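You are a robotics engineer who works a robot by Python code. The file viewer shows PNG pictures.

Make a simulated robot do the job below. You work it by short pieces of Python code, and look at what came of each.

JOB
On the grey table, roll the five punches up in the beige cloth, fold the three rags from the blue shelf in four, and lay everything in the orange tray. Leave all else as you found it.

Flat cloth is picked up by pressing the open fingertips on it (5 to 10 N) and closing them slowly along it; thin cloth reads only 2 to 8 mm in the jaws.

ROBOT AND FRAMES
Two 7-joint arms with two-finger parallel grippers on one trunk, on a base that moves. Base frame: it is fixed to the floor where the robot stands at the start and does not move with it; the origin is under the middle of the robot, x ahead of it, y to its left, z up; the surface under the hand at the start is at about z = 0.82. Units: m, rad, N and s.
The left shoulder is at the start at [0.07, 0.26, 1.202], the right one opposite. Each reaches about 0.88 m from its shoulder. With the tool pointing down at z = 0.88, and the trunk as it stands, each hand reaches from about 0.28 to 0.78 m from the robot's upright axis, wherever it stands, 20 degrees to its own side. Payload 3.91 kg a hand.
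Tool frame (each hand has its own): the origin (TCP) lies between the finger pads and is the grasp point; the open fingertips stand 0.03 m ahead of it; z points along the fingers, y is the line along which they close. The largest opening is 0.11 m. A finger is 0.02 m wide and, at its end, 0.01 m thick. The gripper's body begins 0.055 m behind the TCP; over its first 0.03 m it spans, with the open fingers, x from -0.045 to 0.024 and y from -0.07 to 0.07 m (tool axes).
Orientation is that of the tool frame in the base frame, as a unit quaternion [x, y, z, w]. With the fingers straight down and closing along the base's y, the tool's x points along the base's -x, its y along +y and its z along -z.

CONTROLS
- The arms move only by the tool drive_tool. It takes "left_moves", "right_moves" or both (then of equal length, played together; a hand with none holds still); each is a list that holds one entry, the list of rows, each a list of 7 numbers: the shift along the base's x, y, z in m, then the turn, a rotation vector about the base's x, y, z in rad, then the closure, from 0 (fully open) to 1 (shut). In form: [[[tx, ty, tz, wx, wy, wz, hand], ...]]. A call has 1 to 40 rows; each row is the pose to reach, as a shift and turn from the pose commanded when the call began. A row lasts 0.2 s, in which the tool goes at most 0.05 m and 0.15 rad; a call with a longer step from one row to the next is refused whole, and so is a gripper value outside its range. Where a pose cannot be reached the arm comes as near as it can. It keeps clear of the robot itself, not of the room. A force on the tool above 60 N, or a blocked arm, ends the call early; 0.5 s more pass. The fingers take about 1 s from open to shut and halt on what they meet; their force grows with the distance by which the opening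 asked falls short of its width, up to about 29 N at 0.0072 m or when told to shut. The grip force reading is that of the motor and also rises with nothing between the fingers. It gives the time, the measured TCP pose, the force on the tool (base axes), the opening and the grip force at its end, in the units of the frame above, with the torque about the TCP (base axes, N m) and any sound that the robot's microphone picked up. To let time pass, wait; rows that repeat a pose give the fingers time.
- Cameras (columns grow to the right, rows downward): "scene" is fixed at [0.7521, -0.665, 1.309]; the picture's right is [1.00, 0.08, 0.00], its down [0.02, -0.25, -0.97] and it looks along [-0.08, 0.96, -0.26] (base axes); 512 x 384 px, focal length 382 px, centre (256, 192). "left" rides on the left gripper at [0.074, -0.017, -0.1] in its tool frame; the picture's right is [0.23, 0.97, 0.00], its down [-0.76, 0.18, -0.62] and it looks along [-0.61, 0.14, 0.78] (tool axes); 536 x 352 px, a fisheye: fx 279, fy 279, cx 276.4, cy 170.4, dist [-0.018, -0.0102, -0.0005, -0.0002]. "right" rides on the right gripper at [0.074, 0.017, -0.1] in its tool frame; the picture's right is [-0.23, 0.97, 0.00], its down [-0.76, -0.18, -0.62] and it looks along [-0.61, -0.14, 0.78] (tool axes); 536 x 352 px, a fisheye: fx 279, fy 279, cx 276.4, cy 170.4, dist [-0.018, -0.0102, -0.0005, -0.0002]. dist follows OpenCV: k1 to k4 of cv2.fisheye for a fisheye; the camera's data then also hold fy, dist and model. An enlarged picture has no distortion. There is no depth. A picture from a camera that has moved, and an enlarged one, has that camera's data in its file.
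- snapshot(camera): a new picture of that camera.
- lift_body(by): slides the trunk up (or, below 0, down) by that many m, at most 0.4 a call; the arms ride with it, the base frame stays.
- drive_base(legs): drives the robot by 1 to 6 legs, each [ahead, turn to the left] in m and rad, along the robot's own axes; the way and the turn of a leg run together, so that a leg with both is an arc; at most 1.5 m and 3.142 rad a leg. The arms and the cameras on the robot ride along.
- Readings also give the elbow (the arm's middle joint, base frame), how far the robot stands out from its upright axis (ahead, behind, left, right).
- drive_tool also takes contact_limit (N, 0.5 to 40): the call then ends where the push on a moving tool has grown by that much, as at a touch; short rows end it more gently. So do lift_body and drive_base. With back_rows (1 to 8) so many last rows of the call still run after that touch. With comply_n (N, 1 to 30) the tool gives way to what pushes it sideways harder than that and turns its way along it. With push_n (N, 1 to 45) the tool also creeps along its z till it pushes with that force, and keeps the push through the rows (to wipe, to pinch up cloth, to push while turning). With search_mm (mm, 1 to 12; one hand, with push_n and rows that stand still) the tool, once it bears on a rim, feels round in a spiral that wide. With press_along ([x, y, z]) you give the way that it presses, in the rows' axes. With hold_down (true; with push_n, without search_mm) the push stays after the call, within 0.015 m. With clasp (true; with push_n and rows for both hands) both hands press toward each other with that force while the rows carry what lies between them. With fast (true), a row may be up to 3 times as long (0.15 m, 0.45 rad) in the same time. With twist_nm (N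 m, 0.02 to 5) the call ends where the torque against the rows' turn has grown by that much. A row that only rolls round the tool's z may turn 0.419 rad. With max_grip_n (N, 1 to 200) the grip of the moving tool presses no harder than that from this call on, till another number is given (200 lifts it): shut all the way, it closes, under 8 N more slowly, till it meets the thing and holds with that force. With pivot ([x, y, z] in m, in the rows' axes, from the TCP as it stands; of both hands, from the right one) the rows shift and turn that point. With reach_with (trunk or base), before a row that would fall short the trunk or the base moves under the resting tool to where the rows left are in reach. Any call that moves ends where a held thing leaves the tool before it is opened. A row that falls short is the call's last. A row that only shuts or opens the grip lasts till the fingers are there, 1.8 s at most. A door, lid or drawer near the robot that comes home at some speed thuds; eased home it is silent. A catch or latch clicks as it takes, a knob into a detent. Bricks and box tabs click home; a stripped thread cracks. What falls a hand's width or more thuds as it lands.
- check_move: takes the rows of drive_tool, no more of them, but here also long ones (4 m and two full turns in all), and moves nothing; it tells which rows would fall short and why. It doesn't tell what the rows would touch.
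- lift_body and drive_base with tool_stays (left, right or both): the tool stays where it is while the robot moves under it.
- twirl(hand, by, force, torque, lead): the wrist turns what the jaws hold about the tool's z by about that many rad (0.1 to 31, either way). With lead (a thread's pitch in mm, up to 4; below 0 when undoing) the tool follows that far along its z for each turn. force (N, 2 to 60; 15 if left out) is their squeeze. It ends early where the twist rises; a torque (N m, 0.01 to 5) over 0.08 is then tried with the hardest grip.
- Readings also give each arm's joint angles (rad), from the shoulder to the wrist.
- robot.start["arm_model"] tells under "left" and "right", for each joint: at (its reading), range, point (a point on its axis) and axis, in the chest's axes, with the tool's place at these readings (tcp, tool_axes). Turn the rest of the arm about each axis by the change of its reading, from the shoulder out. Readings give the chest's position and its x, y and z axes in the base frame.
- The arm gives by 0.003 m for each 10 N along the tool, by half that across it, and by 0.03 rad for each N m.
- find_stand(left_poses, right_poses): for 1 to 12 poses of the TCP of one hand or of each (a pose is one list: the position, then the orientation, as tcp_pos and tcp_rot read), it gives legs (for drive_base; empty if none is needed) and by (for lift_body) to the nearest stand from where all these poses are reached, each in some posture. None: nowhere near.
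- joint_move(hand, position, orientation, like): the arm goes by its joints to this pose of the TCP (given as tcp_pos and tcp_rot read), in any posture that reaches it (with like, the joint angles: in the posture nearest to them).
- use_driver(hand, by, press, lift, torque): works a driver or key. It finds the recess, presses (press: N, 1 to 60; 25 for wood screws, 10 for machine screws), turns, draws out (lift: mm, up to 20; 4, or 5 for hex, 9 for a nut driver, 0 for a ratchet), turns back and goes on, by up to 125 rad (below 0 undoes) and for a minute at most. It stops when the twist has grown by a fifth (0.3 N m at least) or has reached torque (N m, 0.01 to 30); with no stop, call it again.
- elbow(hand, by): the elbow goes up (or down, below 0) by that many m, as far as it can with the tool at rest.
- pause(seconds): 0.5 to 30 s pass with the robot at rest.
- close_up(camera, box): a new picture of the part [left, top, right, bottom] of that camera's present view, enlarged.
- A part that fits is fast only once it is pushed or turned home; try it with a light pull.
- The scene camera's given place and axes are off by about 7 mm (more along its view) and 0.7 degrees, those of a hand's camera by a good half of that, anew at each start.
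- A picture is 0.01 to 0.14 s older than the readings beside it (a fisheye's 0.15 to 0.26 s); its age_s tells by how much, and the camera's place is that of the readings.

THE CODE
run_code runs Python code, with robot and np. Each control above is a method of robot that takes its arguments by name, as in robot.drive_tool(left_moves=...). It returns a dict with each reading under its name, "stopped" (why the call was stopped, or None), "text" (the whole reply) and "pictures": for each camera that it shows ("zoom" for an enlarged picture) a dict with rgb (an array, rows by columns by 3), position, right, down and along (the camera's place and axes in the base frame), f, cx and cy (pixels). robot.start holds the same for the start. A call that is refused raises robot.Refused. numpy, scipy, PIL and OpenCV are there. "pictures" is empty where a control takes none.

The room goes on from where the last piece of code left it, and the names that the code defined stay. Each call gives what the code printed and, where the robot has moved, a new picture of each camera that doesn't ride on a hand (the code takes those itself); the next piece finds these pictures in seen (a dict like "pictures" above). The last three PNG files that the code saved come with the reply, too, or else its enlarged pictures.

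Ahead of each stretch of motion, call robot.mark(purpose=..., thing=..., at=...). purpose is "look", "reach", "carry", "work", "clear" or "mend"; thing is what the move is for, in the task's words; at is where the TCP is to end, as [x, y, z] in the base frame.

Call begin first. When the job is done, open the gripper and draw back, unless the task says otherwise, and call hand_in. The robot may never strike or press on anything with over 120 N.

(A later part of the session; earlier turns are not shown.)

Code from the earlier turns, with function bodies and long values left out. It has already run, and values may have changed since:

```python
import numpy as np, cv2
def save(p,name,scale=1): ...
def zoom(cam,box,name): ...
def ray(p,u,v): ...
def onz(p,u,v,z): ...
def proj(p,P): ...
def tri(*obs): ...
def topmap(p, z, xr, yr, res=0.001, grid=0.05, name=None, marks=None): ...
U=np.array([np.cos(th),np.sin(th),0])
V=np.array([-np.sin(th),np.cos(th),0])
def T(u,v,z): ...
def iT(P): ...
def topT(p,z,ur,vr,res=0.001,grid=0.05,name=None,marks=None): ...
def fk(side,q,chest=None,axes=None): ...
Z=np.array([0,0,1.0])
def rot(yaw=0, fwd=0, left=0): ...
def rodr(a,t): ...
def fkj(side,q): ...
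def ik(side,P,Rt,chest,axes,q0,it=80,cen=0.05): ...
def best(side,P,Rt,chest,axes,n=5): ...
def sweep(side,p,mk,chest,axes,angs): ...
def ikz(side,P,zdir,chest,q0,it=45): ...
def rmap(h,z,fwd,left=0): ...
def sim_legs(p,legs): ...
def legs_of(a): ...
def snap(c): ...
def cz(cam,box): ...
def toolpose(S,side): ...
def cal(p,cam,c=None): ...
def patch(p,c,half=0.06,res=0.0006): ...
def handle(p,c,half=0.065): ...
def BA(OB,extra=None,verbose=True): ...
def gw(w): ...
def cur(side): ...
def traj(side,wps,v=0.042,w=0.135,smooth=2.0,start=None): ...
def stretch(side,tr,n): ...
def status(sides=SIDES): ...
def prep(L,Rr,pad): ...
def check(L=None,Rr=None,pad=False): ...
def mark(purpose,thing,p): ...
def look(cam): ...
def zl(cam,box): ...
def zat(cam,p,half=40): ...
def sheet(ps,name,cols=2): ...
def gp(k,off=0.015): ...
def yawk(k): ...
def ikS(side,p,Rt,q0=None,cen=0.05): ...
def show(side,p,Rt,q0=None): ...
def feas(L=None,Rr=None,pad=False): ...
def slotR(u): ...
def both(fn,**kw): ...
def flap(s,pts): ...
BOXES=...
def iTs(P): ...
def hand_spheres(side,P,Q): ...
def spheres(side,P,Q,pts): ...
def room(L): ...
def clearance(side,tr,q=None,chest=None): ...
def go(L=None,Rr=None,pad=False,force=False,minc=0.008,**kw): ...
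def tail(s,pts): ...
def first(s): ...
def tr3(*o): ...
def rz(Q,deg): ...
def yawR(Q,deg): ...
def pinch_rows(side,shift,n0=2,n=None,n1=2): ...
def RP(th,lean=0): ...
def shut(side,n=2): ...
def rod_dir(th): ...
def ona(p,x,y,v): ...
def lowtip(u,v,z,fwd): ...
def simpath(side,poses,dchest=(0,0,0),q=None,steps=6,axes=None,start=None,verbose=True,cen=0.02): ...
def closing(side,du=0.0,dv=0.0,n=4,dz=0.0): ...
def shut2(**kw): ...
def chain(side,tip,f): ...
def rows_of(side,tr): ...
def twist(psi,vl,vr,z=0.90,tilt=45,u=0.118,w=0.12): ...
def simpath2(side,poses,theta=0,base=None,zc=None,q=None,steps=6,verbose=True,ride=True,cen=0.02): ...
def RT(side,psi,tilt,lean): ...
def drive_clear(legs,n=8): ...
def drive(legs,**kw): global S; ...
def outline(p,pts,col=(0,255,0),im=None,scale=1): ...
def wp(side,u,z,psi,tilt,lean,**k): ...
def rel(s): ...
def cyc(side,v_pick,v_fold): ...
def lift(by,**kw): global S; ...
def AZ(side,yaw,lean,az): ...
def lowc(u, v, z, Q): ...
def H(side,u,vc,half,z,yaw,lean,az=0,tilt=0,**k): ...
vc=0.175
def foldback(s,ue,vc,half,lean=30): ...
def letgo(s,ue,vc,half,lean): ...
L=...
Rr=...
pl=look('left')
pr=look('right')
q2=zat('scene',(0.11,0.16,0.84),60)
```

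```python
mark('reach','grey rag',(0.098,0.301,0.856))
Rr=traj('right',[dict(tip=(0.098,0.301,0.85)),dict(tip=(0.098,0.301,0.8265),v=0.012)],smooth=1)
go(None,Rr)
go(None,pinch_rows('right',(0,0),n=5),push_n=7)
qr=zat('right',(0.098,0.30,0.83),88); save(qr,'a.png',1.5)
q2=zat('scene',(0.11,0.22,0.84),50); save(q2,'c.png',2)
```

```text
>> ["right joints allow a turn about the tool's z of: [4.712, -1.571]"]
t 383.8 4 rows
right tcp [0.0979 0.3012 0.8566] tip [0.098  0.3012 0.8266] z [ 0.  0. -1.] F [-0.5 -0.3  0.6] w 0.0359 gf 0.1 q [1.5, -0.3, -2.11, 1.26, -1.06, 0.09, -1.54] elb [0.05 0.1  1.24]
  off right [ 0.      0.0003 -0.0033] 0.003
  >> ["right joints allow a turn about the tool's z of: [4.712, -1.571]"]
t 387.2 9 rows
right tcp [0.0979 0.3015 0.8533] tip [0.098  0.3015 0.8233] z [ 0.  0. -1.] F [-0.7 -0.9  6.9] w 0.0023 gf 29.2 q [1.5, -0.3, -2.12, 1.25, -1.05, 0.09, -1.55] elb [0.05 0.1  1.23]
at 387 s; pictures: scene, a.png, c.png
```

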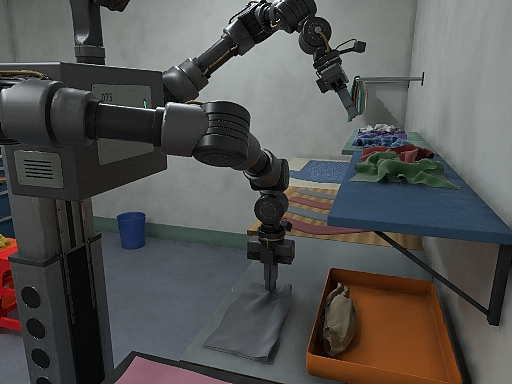

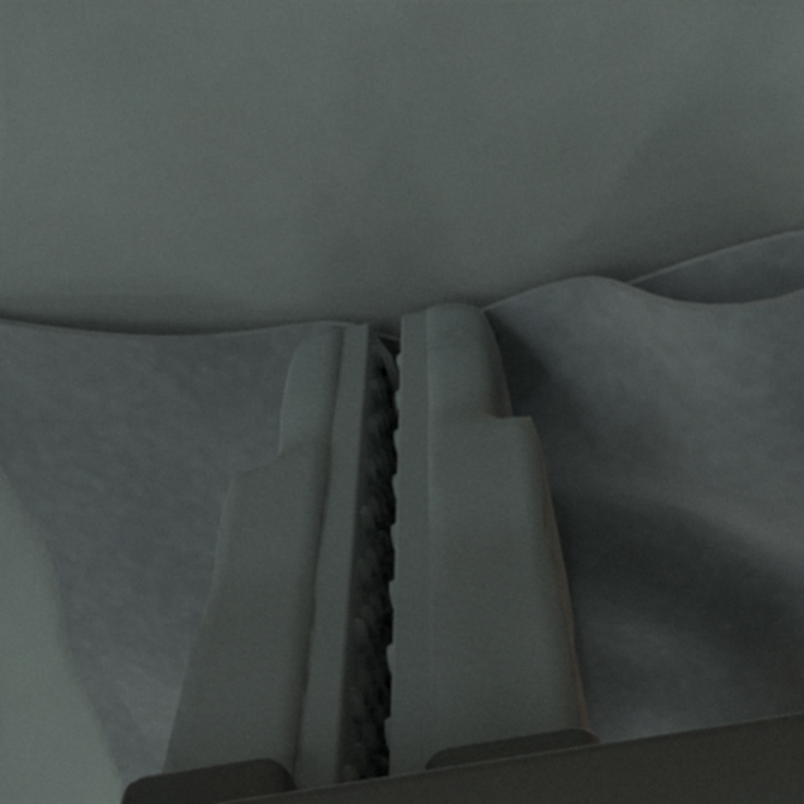

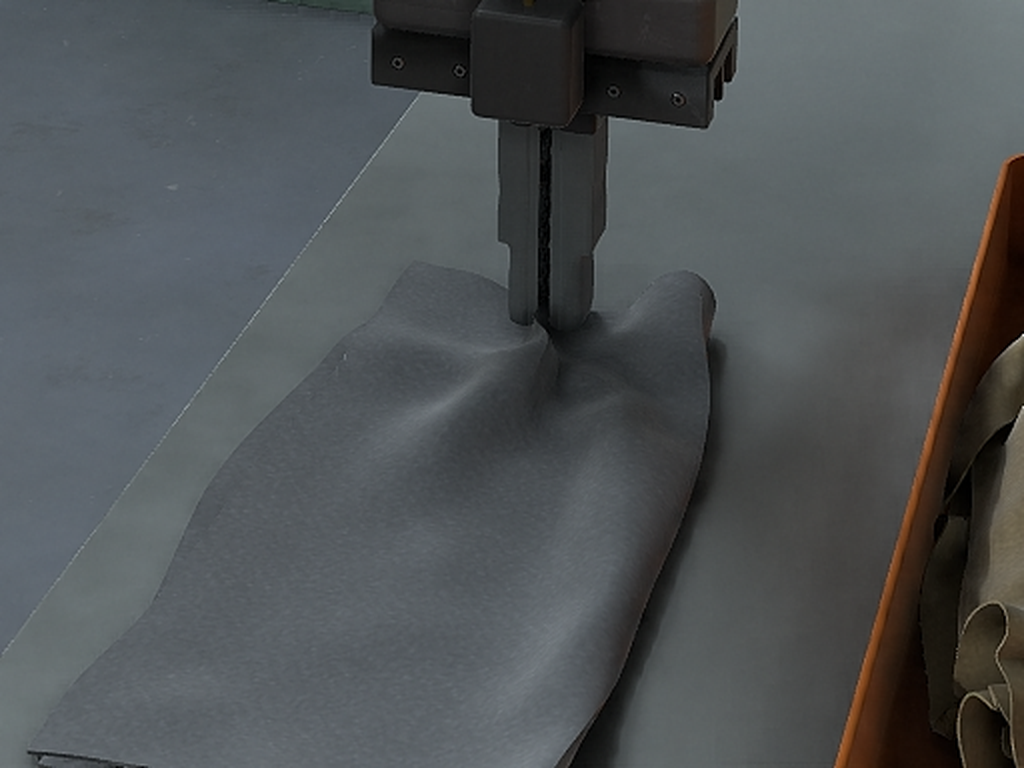

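```python
mark('work','grey rag',(0.10,0.03,0.86))
Rr=traj('right',[dict(tip=(0.098,0.29,0.862),R=rot(270,0,8),v=0.015)],smooth=1)
go(None,Rr)
qr=zat('right',(0.098,0.29,0.85),88); save(qr,'a.png',1.5)
q2=zat('scene',(0.11,0.22,0.85),50); save(q2,'c.png',2)
```

```text
>> ["right joints allow a turn about the tool's z of: [4.712, -1.745]"]
t 388.4 4 rows
right tcp [0.0979 0.2851 0.8899] tip [0.0979 0.2893 0.8602] z [ 0.    0.14 -0.99] F [ 0.3 -0.1  0.5] w 0.0023 gf 28.9 q [1.55, -0.13, -2.02, 1.48, -0.98, 0.01, -1.52] elb [0.07 0.04 1.25]
at 388 s; pictures: scene, a.png, c.png
```

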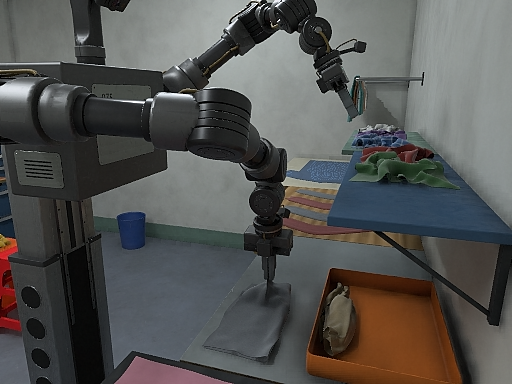

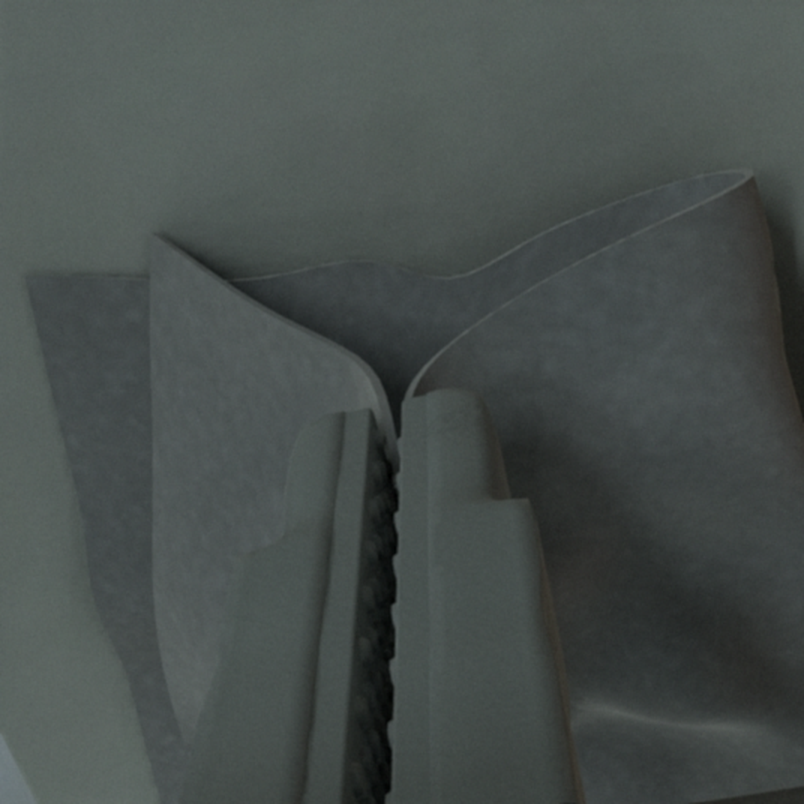

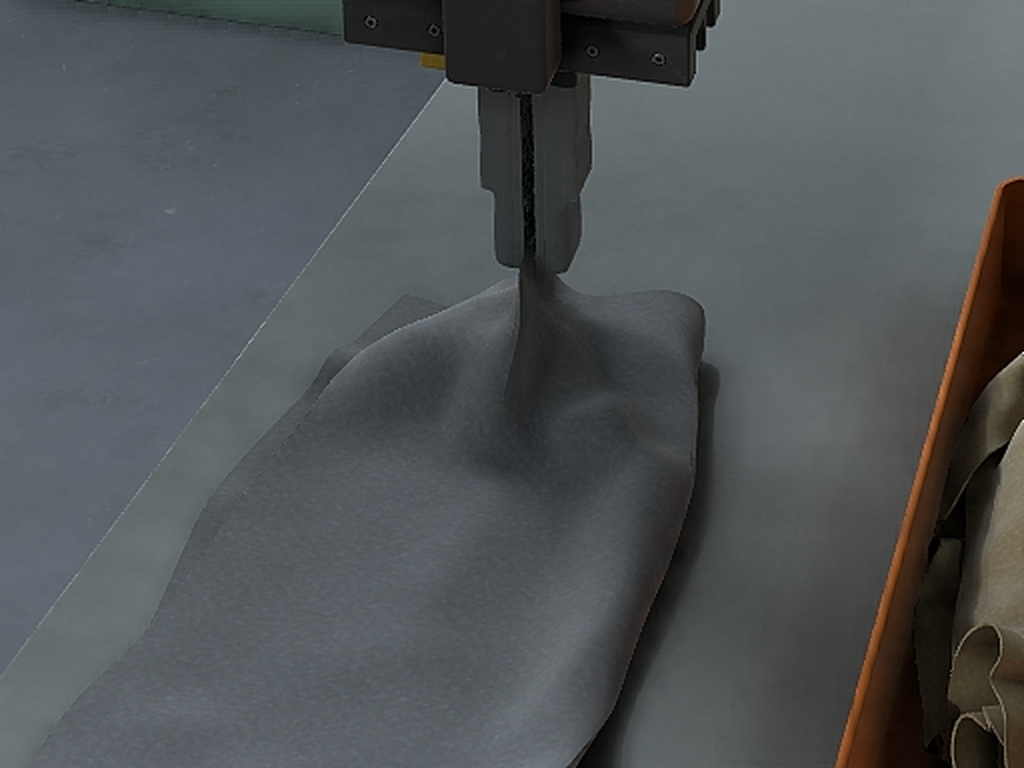

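```python
for nm,(x,y) in dict(corner=(27,274),a=(230,279),b=(370,261),c=(463,275),d=(560,226),loop=(753,175)).items():
    print(nm,np.round(iT(onz(qr,x/1.5,y/1.5,0.822)),4))
b=topT(qr,0.822,(0.0,0.2),(0.24,0.34),res=0.00025,grid=0.01,name='b.png')
```

```text
corner [0.0441 0.3187 0.822 ]
a [0.0742 0.3111 0.822 ]
b [0.0957 0.309  0.822 ]
c [0.1088 0.3039 0.822 ]
d [0.1241 0.3076 0.822 ]
loop [0.1521 0.3084 0.822 ]
at 388 s; pictures: b.png
```

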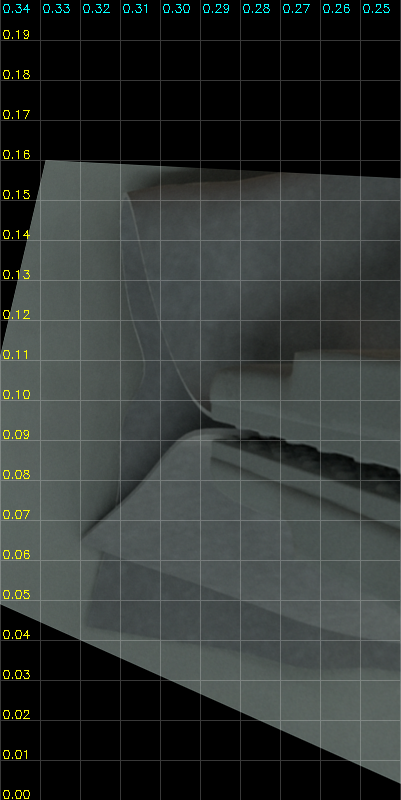

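```python
mark('mend','grey rag',(0.158,0.235,0.89))
Rr=traj('right',[dict(tip=(0.097,0.301,0.8265),R=rot(270,0),v=0.015)],smooth=1)
go(None,Rr)
P,Q=cur('right')
go(None,[(P,Q,1.0)]+[(P,Q,gw(w)) for w in (0.013,0.025,0.037)],push_n=4)
P,Q=cur('right'); p0=iT(P)
Rr=traj('right',[dict(p=(p0[0],p0[1],p0[2]+0.02),n=1.5),dict(tip=(0.158,0.235,0.865),v=0.02)],smooth=1.5)
L=traj('left',[dict(tip=(0.17,0.46,1.20),R=rot(-180,18,-8)),dict(tip=(0.12,0.44,1.03),R=rot(-180,0,-30)),dict(tip=(0.115,0.37,0.875),R=rot(-180,0,-55),g=gw(0.04))],smooth=1.5)
print(len(L),len(Rr),feas(L,Rr,True))
go(L,Rr,pad=True)
pl=look('left'); pr=look('right'); sheet([pl,pr],'a.png')
b=topT(pr,0.826,(0.0,0.22),(0.12,0.36),res=0.0004,grid=0.02,name='b.png')
q2=zat('scene',(0.11,0.2,0.84),55); save(q2,'c.png',2)
```

```text
>> ["right joints allow a turn about the tool's z of: [4.712, -1.571]"]
t 389.7 4 rows
right tcp [0.0973 0.3016 0.8555] tip [0.0972 0.3016 0.8255] z [-0. -0. -1.] F [-0.4 -0.4  0.8] w 0.0023 gf 29.1 q [1.5, -0.3, -2.11, 1.25, -1.06, 0.09, -1.55] elb [0.05 0.1  1.23]
  >> ["right joints allow a turn about the tool's z of: [4.712, -1.571]"]
t 396.3 4 rows
right tcp [0.0975 0.3014 0.8535] tip [0.0974 0.3013 0.8235] z [-0. -0. -1.] F [-0.1 -0.8  3.6] w 0.0372 gf 0.0 q [1.49, -0.3, -2.11, 1.24, -1.06, 0.09, -1.56] elb [0.05 0.1  1.23]
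13 8 (True, 'every row is in reach')
  >> ["left joints allow a turn about the tool's z of: [2.443, -3.84]", "right joints allow a turn about the tool's z of: [4.887, -1.571]"]
t 399.3 13 rows
left tcp [0.1153 0.3942 0.8915] tip [0.1152 0.3697 0.8742] z [-0.   -0.82 -0.58] F [-0.2  0.1  0.2] w 0.0397 gf 0.0 q [1.31, 0.83, -2.02, 1.71, -0.24, 0.39, -0.67] elb [-0.03  0.74  1.2 ]
right tcp [0.1582 0.235  0.8932] tip [0.1582 0.2349 0.8632] z [-0. -0. -1.] F [ 0.  -0.5  0.7] w 0.0374 gf 0.1 q [1.59, -0.15, -2.11, 1.27, -1.05, 0.17, -1.69] elb [0.07 0.04 1.27]
at 399 s; pictures: scene, a.png, b.png, c.png
```

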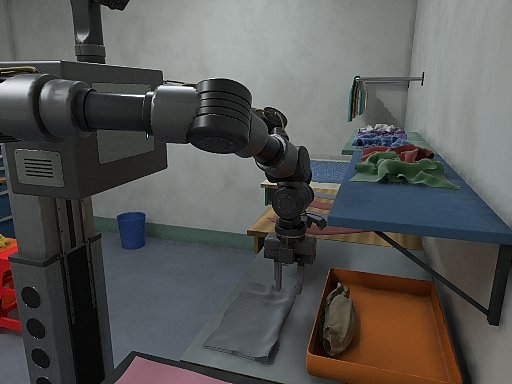

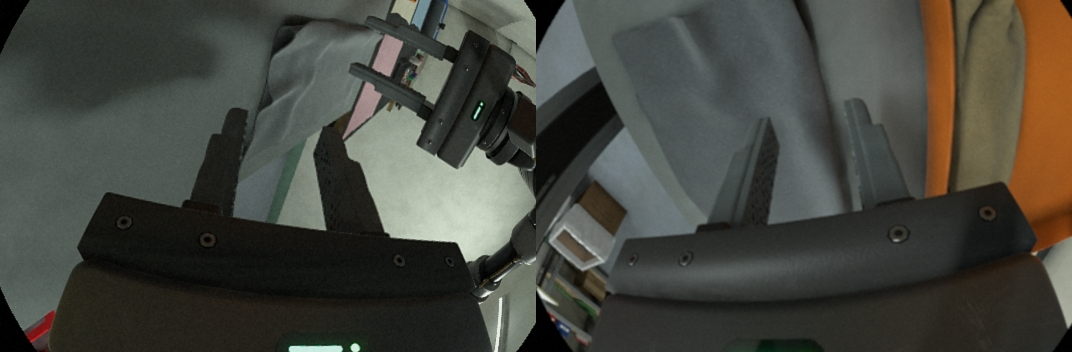

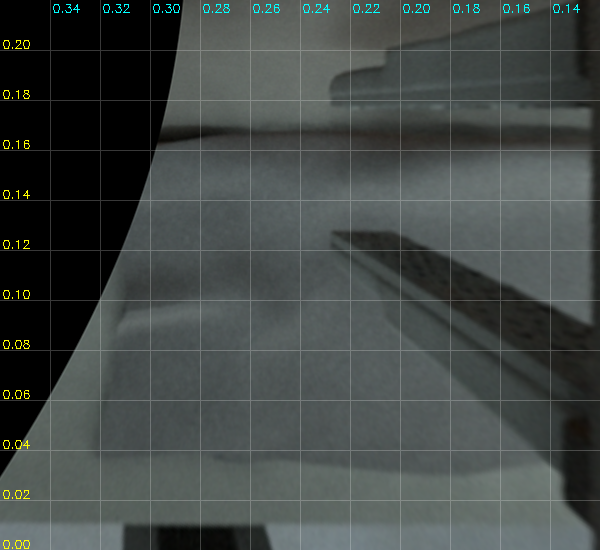

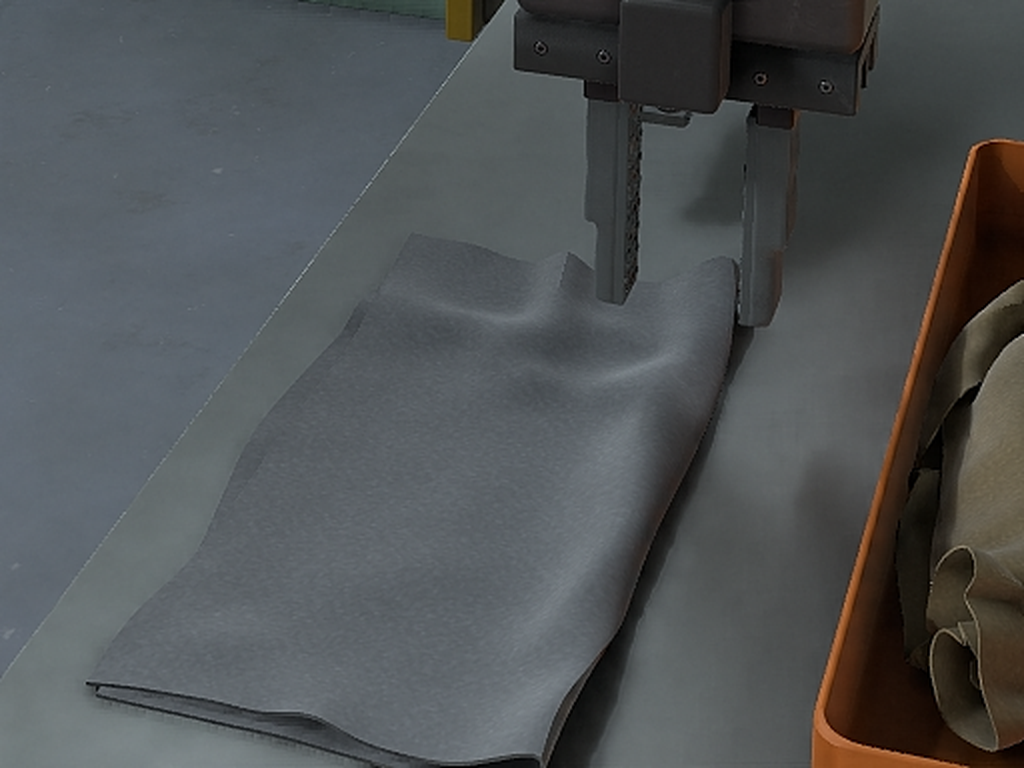

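```python
import inspect
status()
```

```text
left tcp [0.1153 0.3942 0.8915] tip [0.1152 0.3697 0.8742] z [-0.   -0.82 -0.58] F [-0.2  0.1  0.2] w 0.0397 gf 0.0 q [1.31, 0.83, -2.02, 1.71, -0.24, 0.39, -0.67] elb [-0.03  0.74  1.2 ]
right tcp [0.1582 0.235  0.8932] tip [0.1582 0.2349 0.8632] z [-0. -0. -1.] F [ 0.  -0.5  0.7] w 0.0374 gf 0.1 q [1.59, -0.15, -2.11, 1.27, -1.05, 0.17, -1.69] elb [0.07 0.04 1.27]
at 399 s; pictures: none, as the robot has not moved
```

```python
ps=[look('scene'),look('left'),look('right')]
save(ps[0],'a.png',2); save(ps[1],'b.png',2); save(ps[2],'c.png',2)
```

```text
at 399 s; pictures: a.png, b.png, c.png
```

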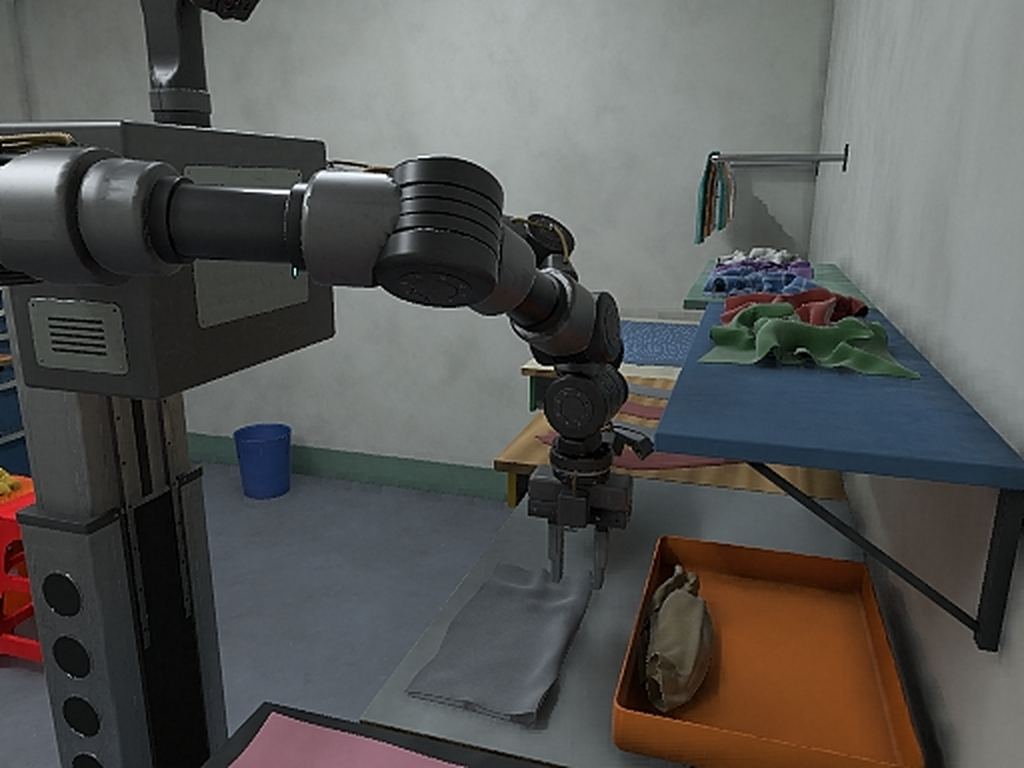

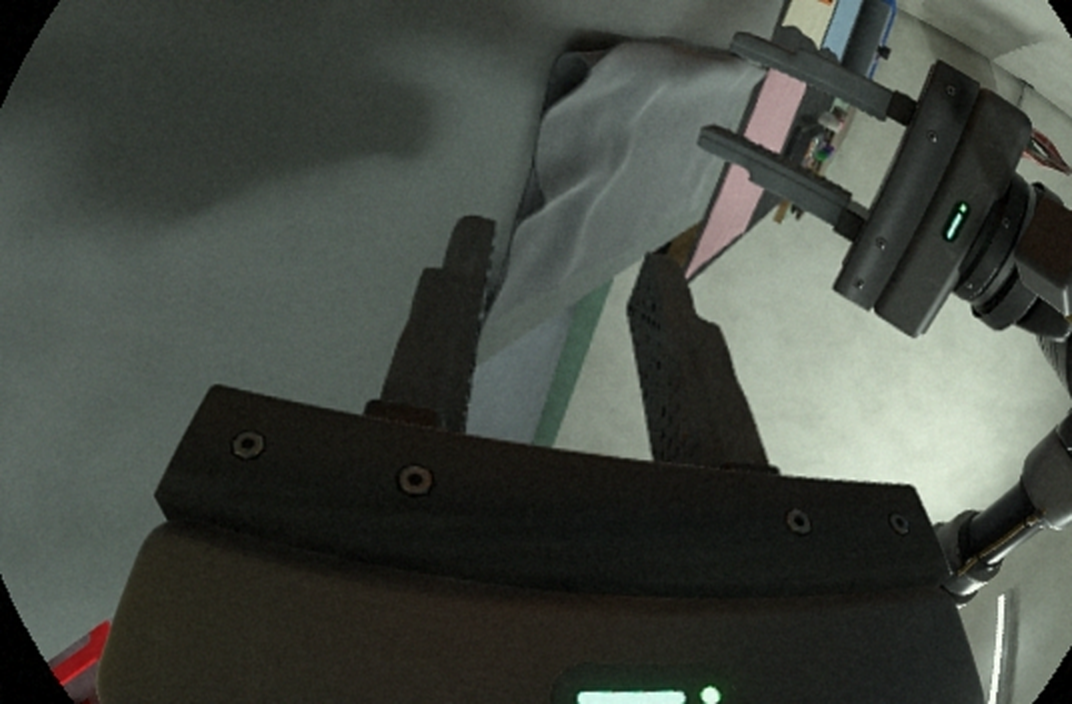

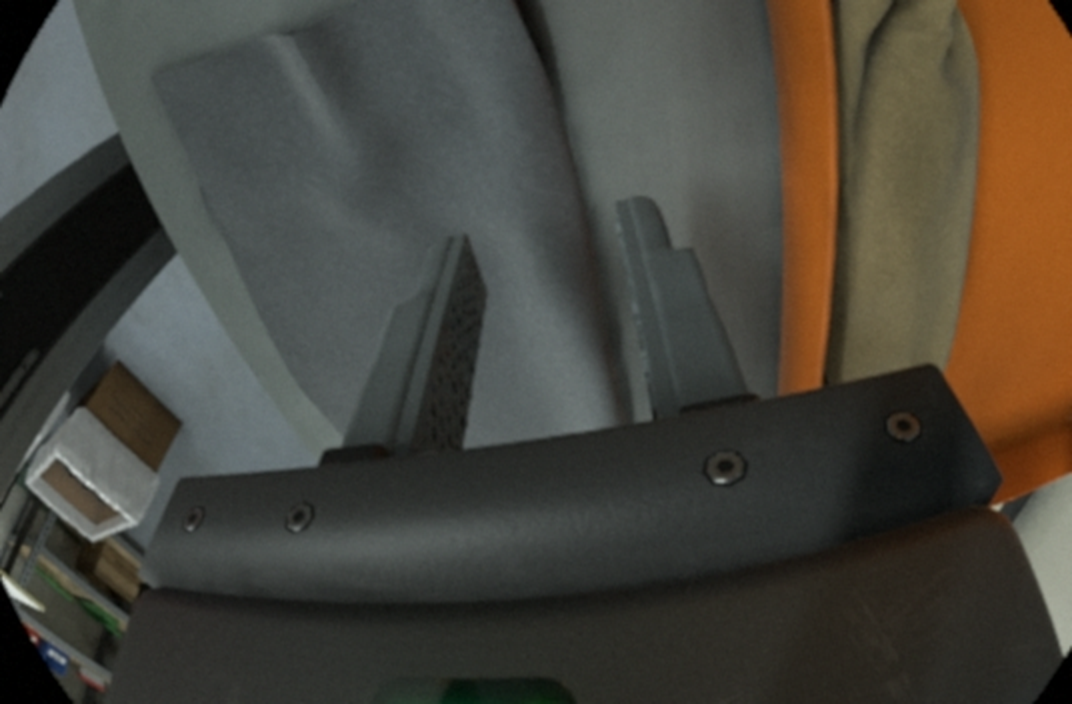

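```python
print(BOXES)
a=topT(ps[0],0.825,(0.0,0.3),(0.0,0.45),res=0.0006)
b=topT(ps[1],0.825,(0.0,0.3),(0.0,0.45),res=0.0006)
c=topT(ps[2],0.825,(0.0,0.3),(0.0,0.45),res=0.0006)
sheet([a,b,c],'a.png',2)
save(zat('scene',(0.1,0.18,0.83),55),'b.png')
```

```text
{'blue shelf': ((0.258, 0.0, 1.108), (0.53, 0.69, 1.13)), 'green shelf': ((0.222, 0.7, 1.113), (0.53, 1.5, 1.137)), 'wall': ((0.51, -2, 0), (1, 3, 3)), 'table': ((0.0, 0.0, 0.7), (0.52, 0.7, 0.82)), 'left table': ((-0.1, 0.7, 0.7), (0.52, 1.5, 0.822)), 'right table': ((-0.1, -0.7, 0.7), (0.52, 0.0, 0.824)), 'tray front': ((0.232, 0.025, 0.82), (0.238, 0.385, 0.877)), 'tray left': ((0.232, 0.379, 0.82), (0.495, 0.385, 0.877)), 'tray right': ((0.232, 0.025, 0.82), (0.495, 0.031, 0.877)), 'tray back': ((0.488, 0.025, 0.82), (0.495, 0.385, 0.877))}
at 399 s; pictures: a.png, b.png
```

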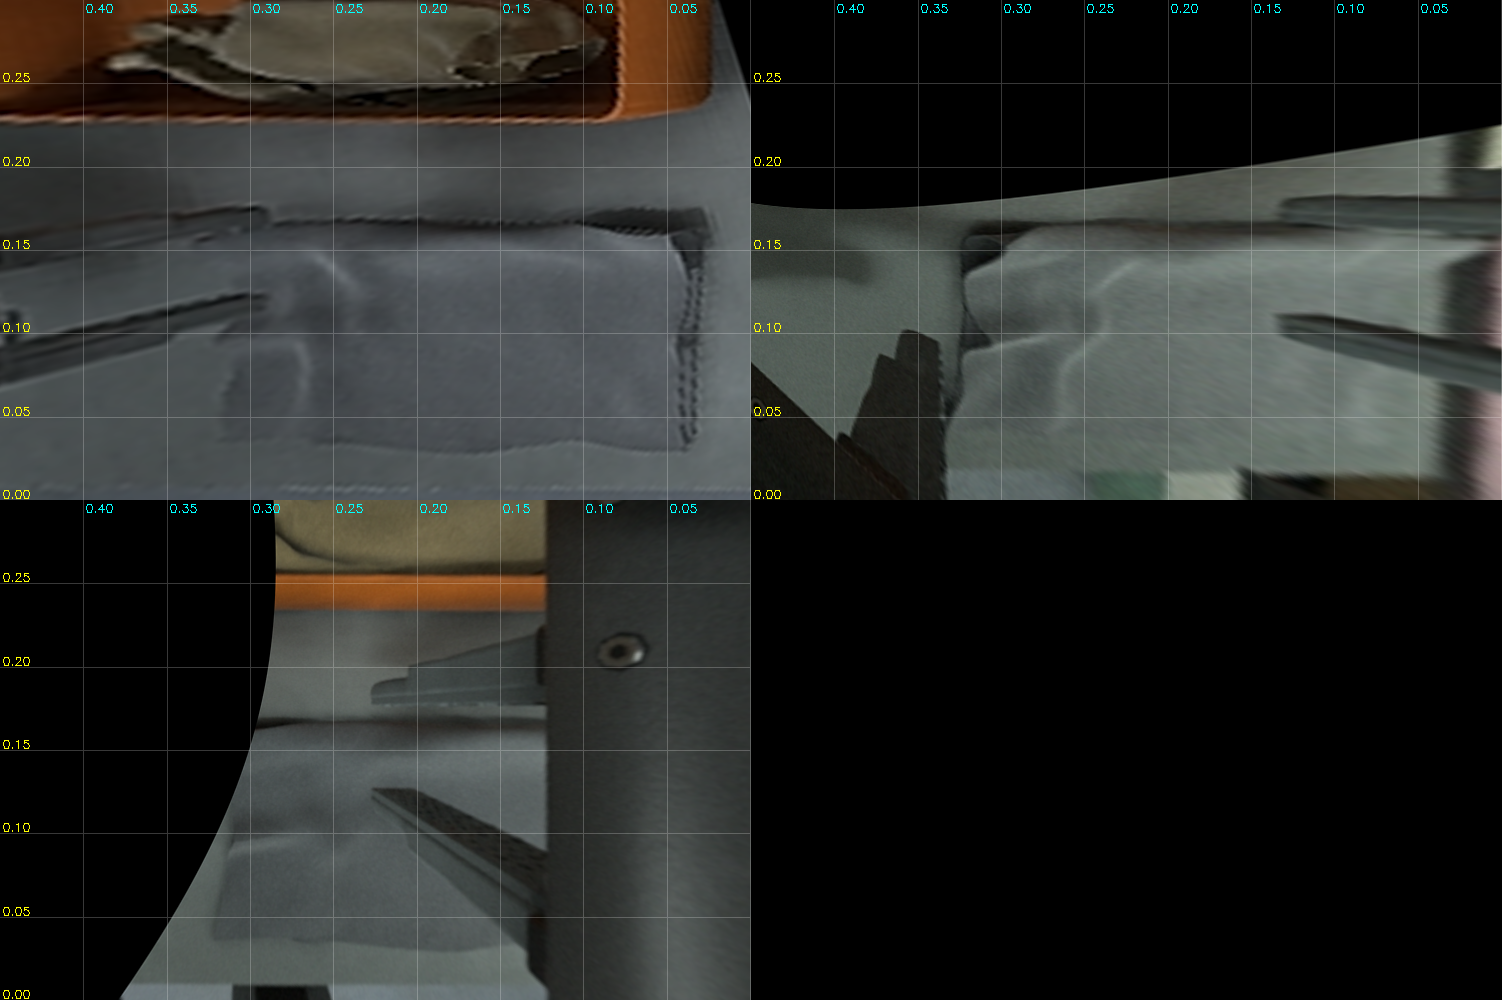

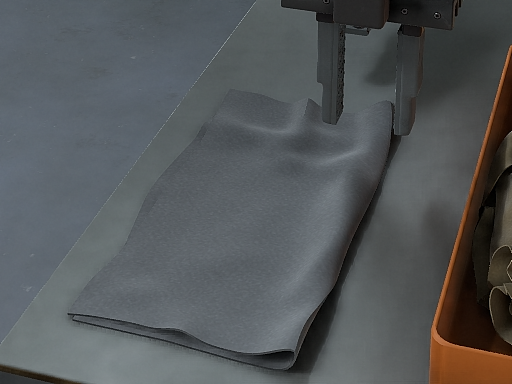

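```python
Qv=cur('right')[1]
mark('reach','grey rag',(0.158,0.235,0.854))
go(None,traj('right',[dict(tip=(0.158,0.235,0.8235),v=0.016)],smooth=1.5))
shut('right',1)
mark('work','grey rag',(0.143,0.235,0.925))
go(None,traj('right',[dict(tip=(0.143,0.235,0.895),v=0.02)]))
ps=[zat('scene',(0.1,0.2,0.85),60),look('left'),look('right')]
save(ps[0],'a.png',2); save(ps[1],'b.png',2); save(ps[2],'c.png',2)
```

```text
>> ["right joints allow a turn about the tool's z of: [5.061, -1.571]"]
t 400.6 4 rows
right tcp [0.1574 0.2348 0.854 ] tip [0.1573 0.2347 0.824 ] z [-0. -0. -1.] F [-0.1 -0.3  0.8] w 0.0374 gf 0.1 q [1.51, -0.17, -2.16, 1.19, -1.01, 0.15, -1.72] elb [0.07 0.05 1.24]
  >> ["right joints allow a turn about the tool's z of: [5.061, -1.571]"]
t 401.6 1 rows
right tcp [0.1575 0.2355 0.8548] tip [0.1574 0.2354 0.8248] z [-0. -0. -1.] F [-0.3  0.1  3.4] w 0.0021 gf 29.0 q [1.51, -0.17, -2.16, 1.19, -1.01, 0.15, -1.72] elb [0.07 0.05 1.24]
  >> ["right joints allow a turn about the tool's z of: [4.712, -1.571]"]
t 403.1 6 rows
right tcp [0.1429 0.2351 0.9248] tip [0.1428 0.235  0.8948] z [-0. -0. -1.] F [-0.2 -0.2  0.6] w 0.0021 gf 28.8 q [1.65, -0.12, -2.06, 1.39, -1.1, 0.16, -1.62] elb [0.07 0.03 1.29]
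at 403 s; pictures: scene, a.png, b.png, c.png
```

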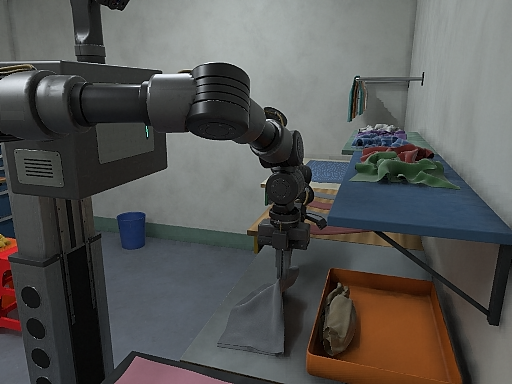

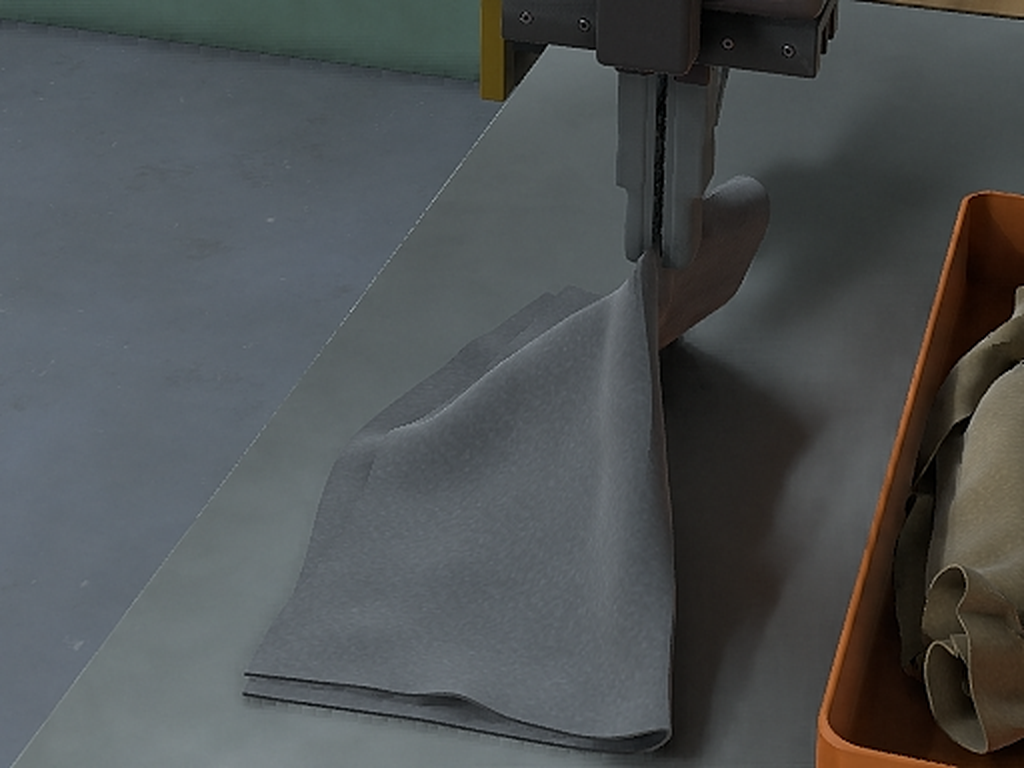

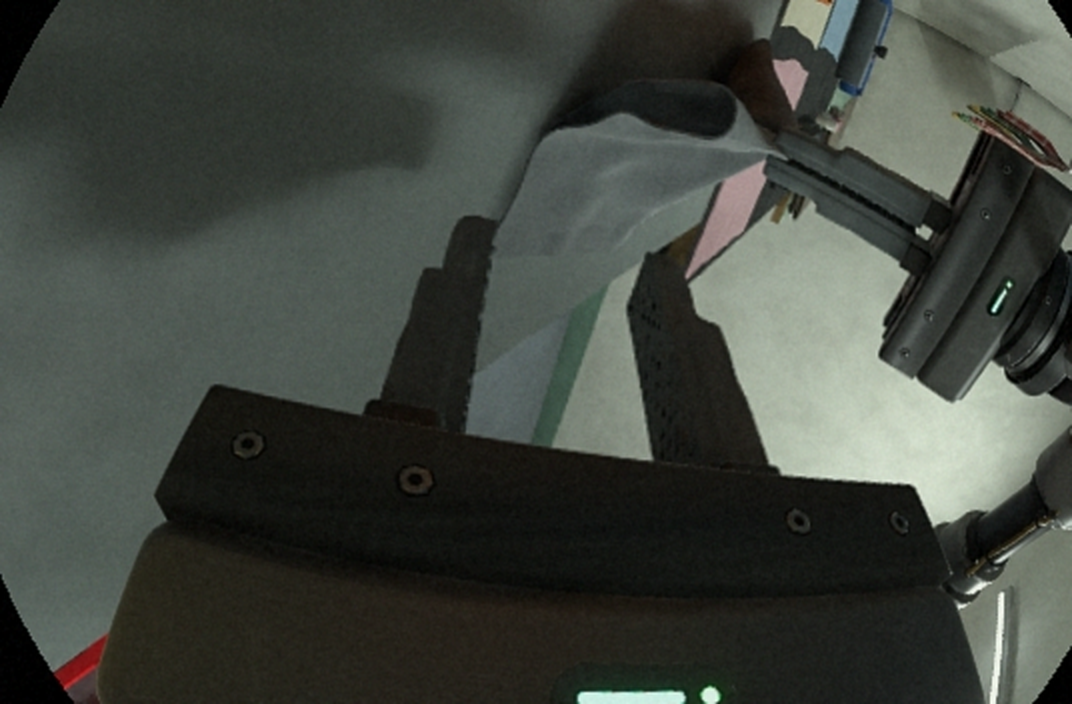

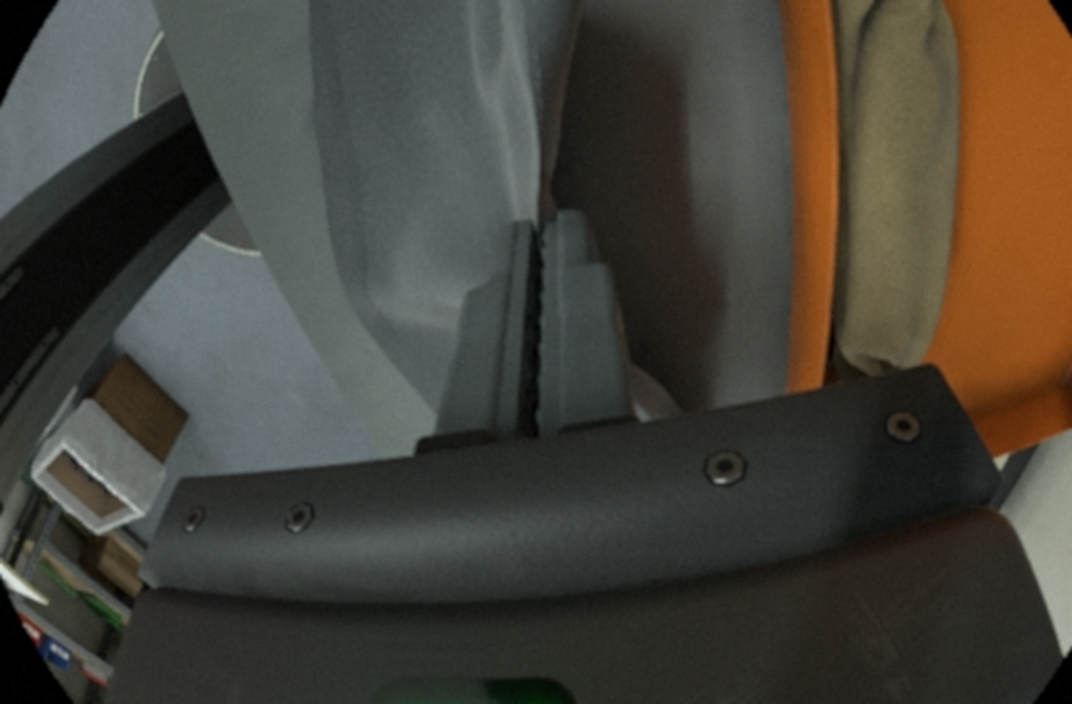

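```python
pl=ps[1]; psn=ps[0]
X=tr3((psn,750,178),(pl,738/2,110/2)); print('loop end',X)
for v in (0.30,0.31):
    print(v,[ona(pl,x/2,y/2,v) for x,y in [(735,110),(700,85),(640,82),(590,105),(548,132),(620,114),(690,135),(500,220),(472,375)]])
z=zl('left',[220,20,420,200]); save(z,'a.png',2)
print(tr3((psn,570,287),(pl,472/2,375/2)))
```

```text
loop end (array([0.295 , 0.2926, 0.8854]), array([135.8, 135.8]))
0.3 [array([0.1582, 0.3   , 0.8844]), array([0.1616, 0.3   , 0.8698]), array([0.1544, 0.3   , 0.8478]), array([0.1387, 0.3   , 0.8306]), array([0.1214, 0.3   , 0.8152]), array([0.1399, 0.3   , 0.8438]), array([0.1431, 0.3   , 0.8722]), array([0.073 , 0.3   , 0.8011]), array([-0.0236,  0.3   ,  0.8021])]
0.31 [array([0.1599, 0.31  , 0.8869]), array([0.1631, 0.31  , 0.873 ]), array([0.1562, 0.31  , 0.8523]), array([0.1414, 0.31  , 0.836 ]), array([0.1249, 0.31  , 0.8214]), array([0.1424, 0.31  , 0.8485]), array([0.1455, 0.31  , 0.8754]), array([0.0792, 0.31  , 0.808 ]), array([-0.0124,  0.31  ,  0.809 ])]
(array([0.2234, 0.3828, 0.8153]), array([134.4, 134.4]))
at 403 s; pictures: a.png
```

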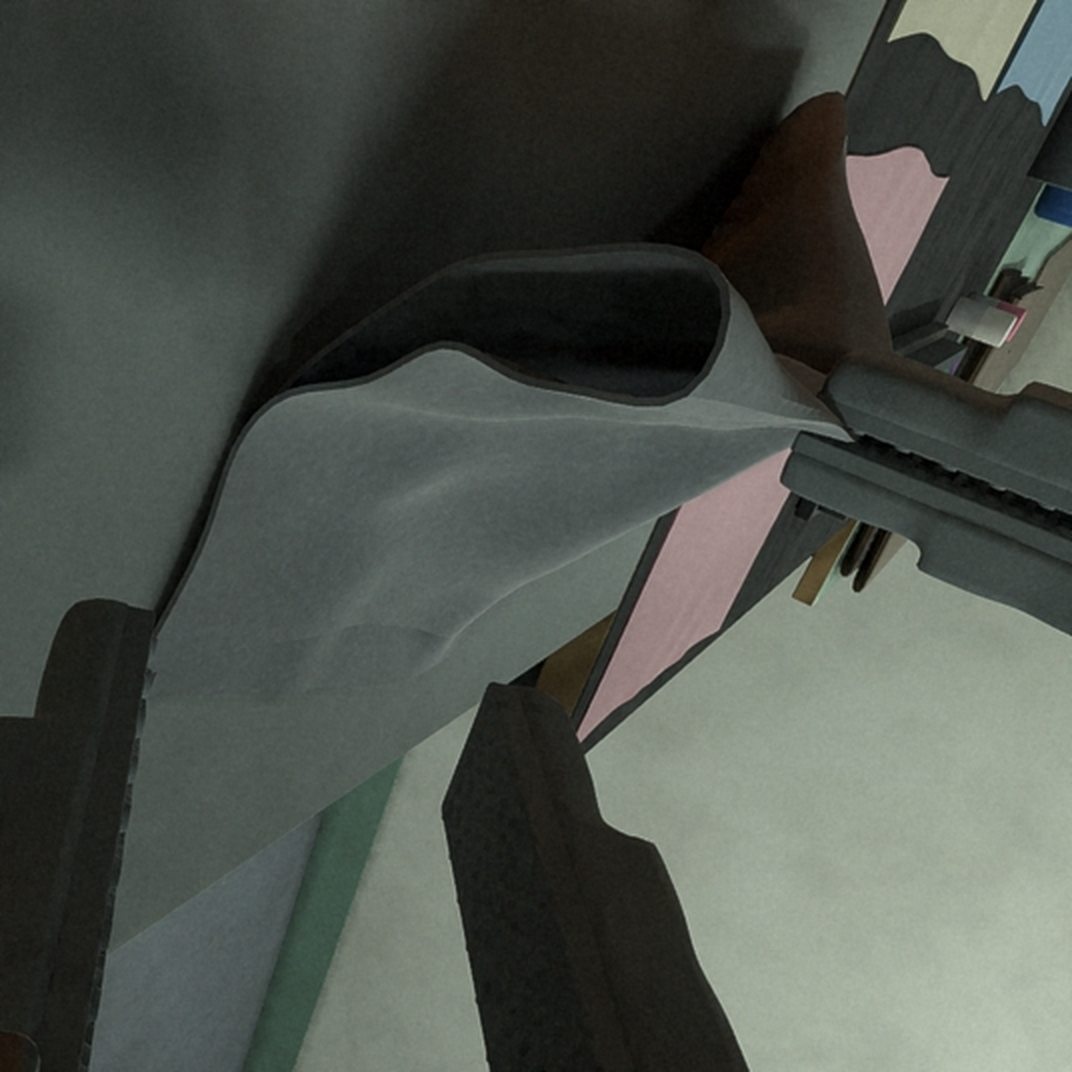

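```python
for yaw,t in [(-255,70),(-270,72),(-250,65)]:
    Q=rot(yaw,0,-t)
    L=traj('left',[dict(tip=(0.14,0.355,0.868),R=Q,g=gw(0.045)),dict(tip=(0.14,0.29,0.858))])
    print(yaw,t,feas(L)[1][:200],min(clearance('left',L),key=lambda a:a[0]))
    print(np.round(np.stack([U,V,Z])@Q,2))
```

```text
-255 70 every row is in reach (0.02053696650230085, 'body', 'tray front')
[[ 0.26 -0.97  0.  ]
 [-0.33 -0.09 -0.94]
 [ 0.91  0.24 -0.34]]
-270 72 every row is in reach (0.02000000000000008, 'body', 'tray front')
[[ 0.   -1.    0.  ]
 [-0.31 -0.   -0.95]
 [ 0.95  0.   -0.31]]
-250 65 every row is in reach (0.021865881962239618, 'body', 'tray front')
[[ 0.34 -0.94  0.  ]
 [-0.4  -0.14 -0.91]
 [ 0.85  0.31 -0.42]]
at 403 s; pictures: scene
```

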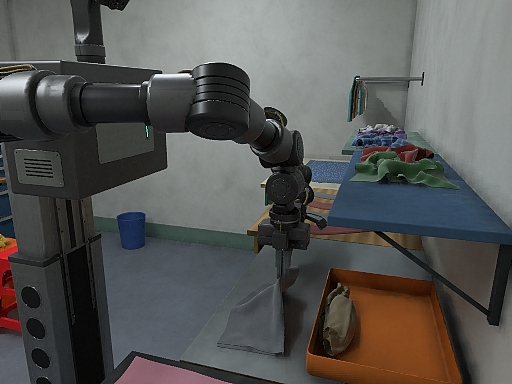

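```python
QL=rot(-255,0,-70)
mark('reach','grey rag',(0.135,0.38,0.878))
L=traj('left',[dict(tip=(0.135,0.352,0.868),R=QL,g=gw(0.045))])
Rr=traj('right',[dict(tip=(0.143,0.235,0.927),v=0.01)])
go(L,Rr)
ps=[zat('scene',(0.1,0.2,0.87),60),look('left'),look('right')]
save(ps[0],'a.png',2); save(ps[1],'b.png',2); save(ps[2],'c.png',2)
```

```text
>> ["left joints allow a turn about the tool's z of: [1.222, -5.585]", "right joints allow a turn about the tool's z of: [4.712, -1.745]"]
t 406.2 12 rows
left tcp [0.1352 0.3803 0.8783] tip [0.1353 0.352  0.8682] z [ 0.   -0.94 -0.34] F [0.3 0.3 0.3] w 0.0458 gf 0.1 q [1.23, 0.74, -2.14, 1.49, 0.2, 0.66, -1.86] elb [-0.02  0.72  1.16]
right tcp [0.1438 0.2357 0.9569] tip [0.1437 0.2356 0.9269] z [-0. -0. -1.] F [-0.1 -0.1  0.6] w 0.0021 gf 29.2 q [1.71, -0.1, -2.02, 1.43, -1.13, 0.2, -1.6] elb [0.07 0.03 1.31]
at 406 s; pictures: scene, a.png, b.png, c.png
```

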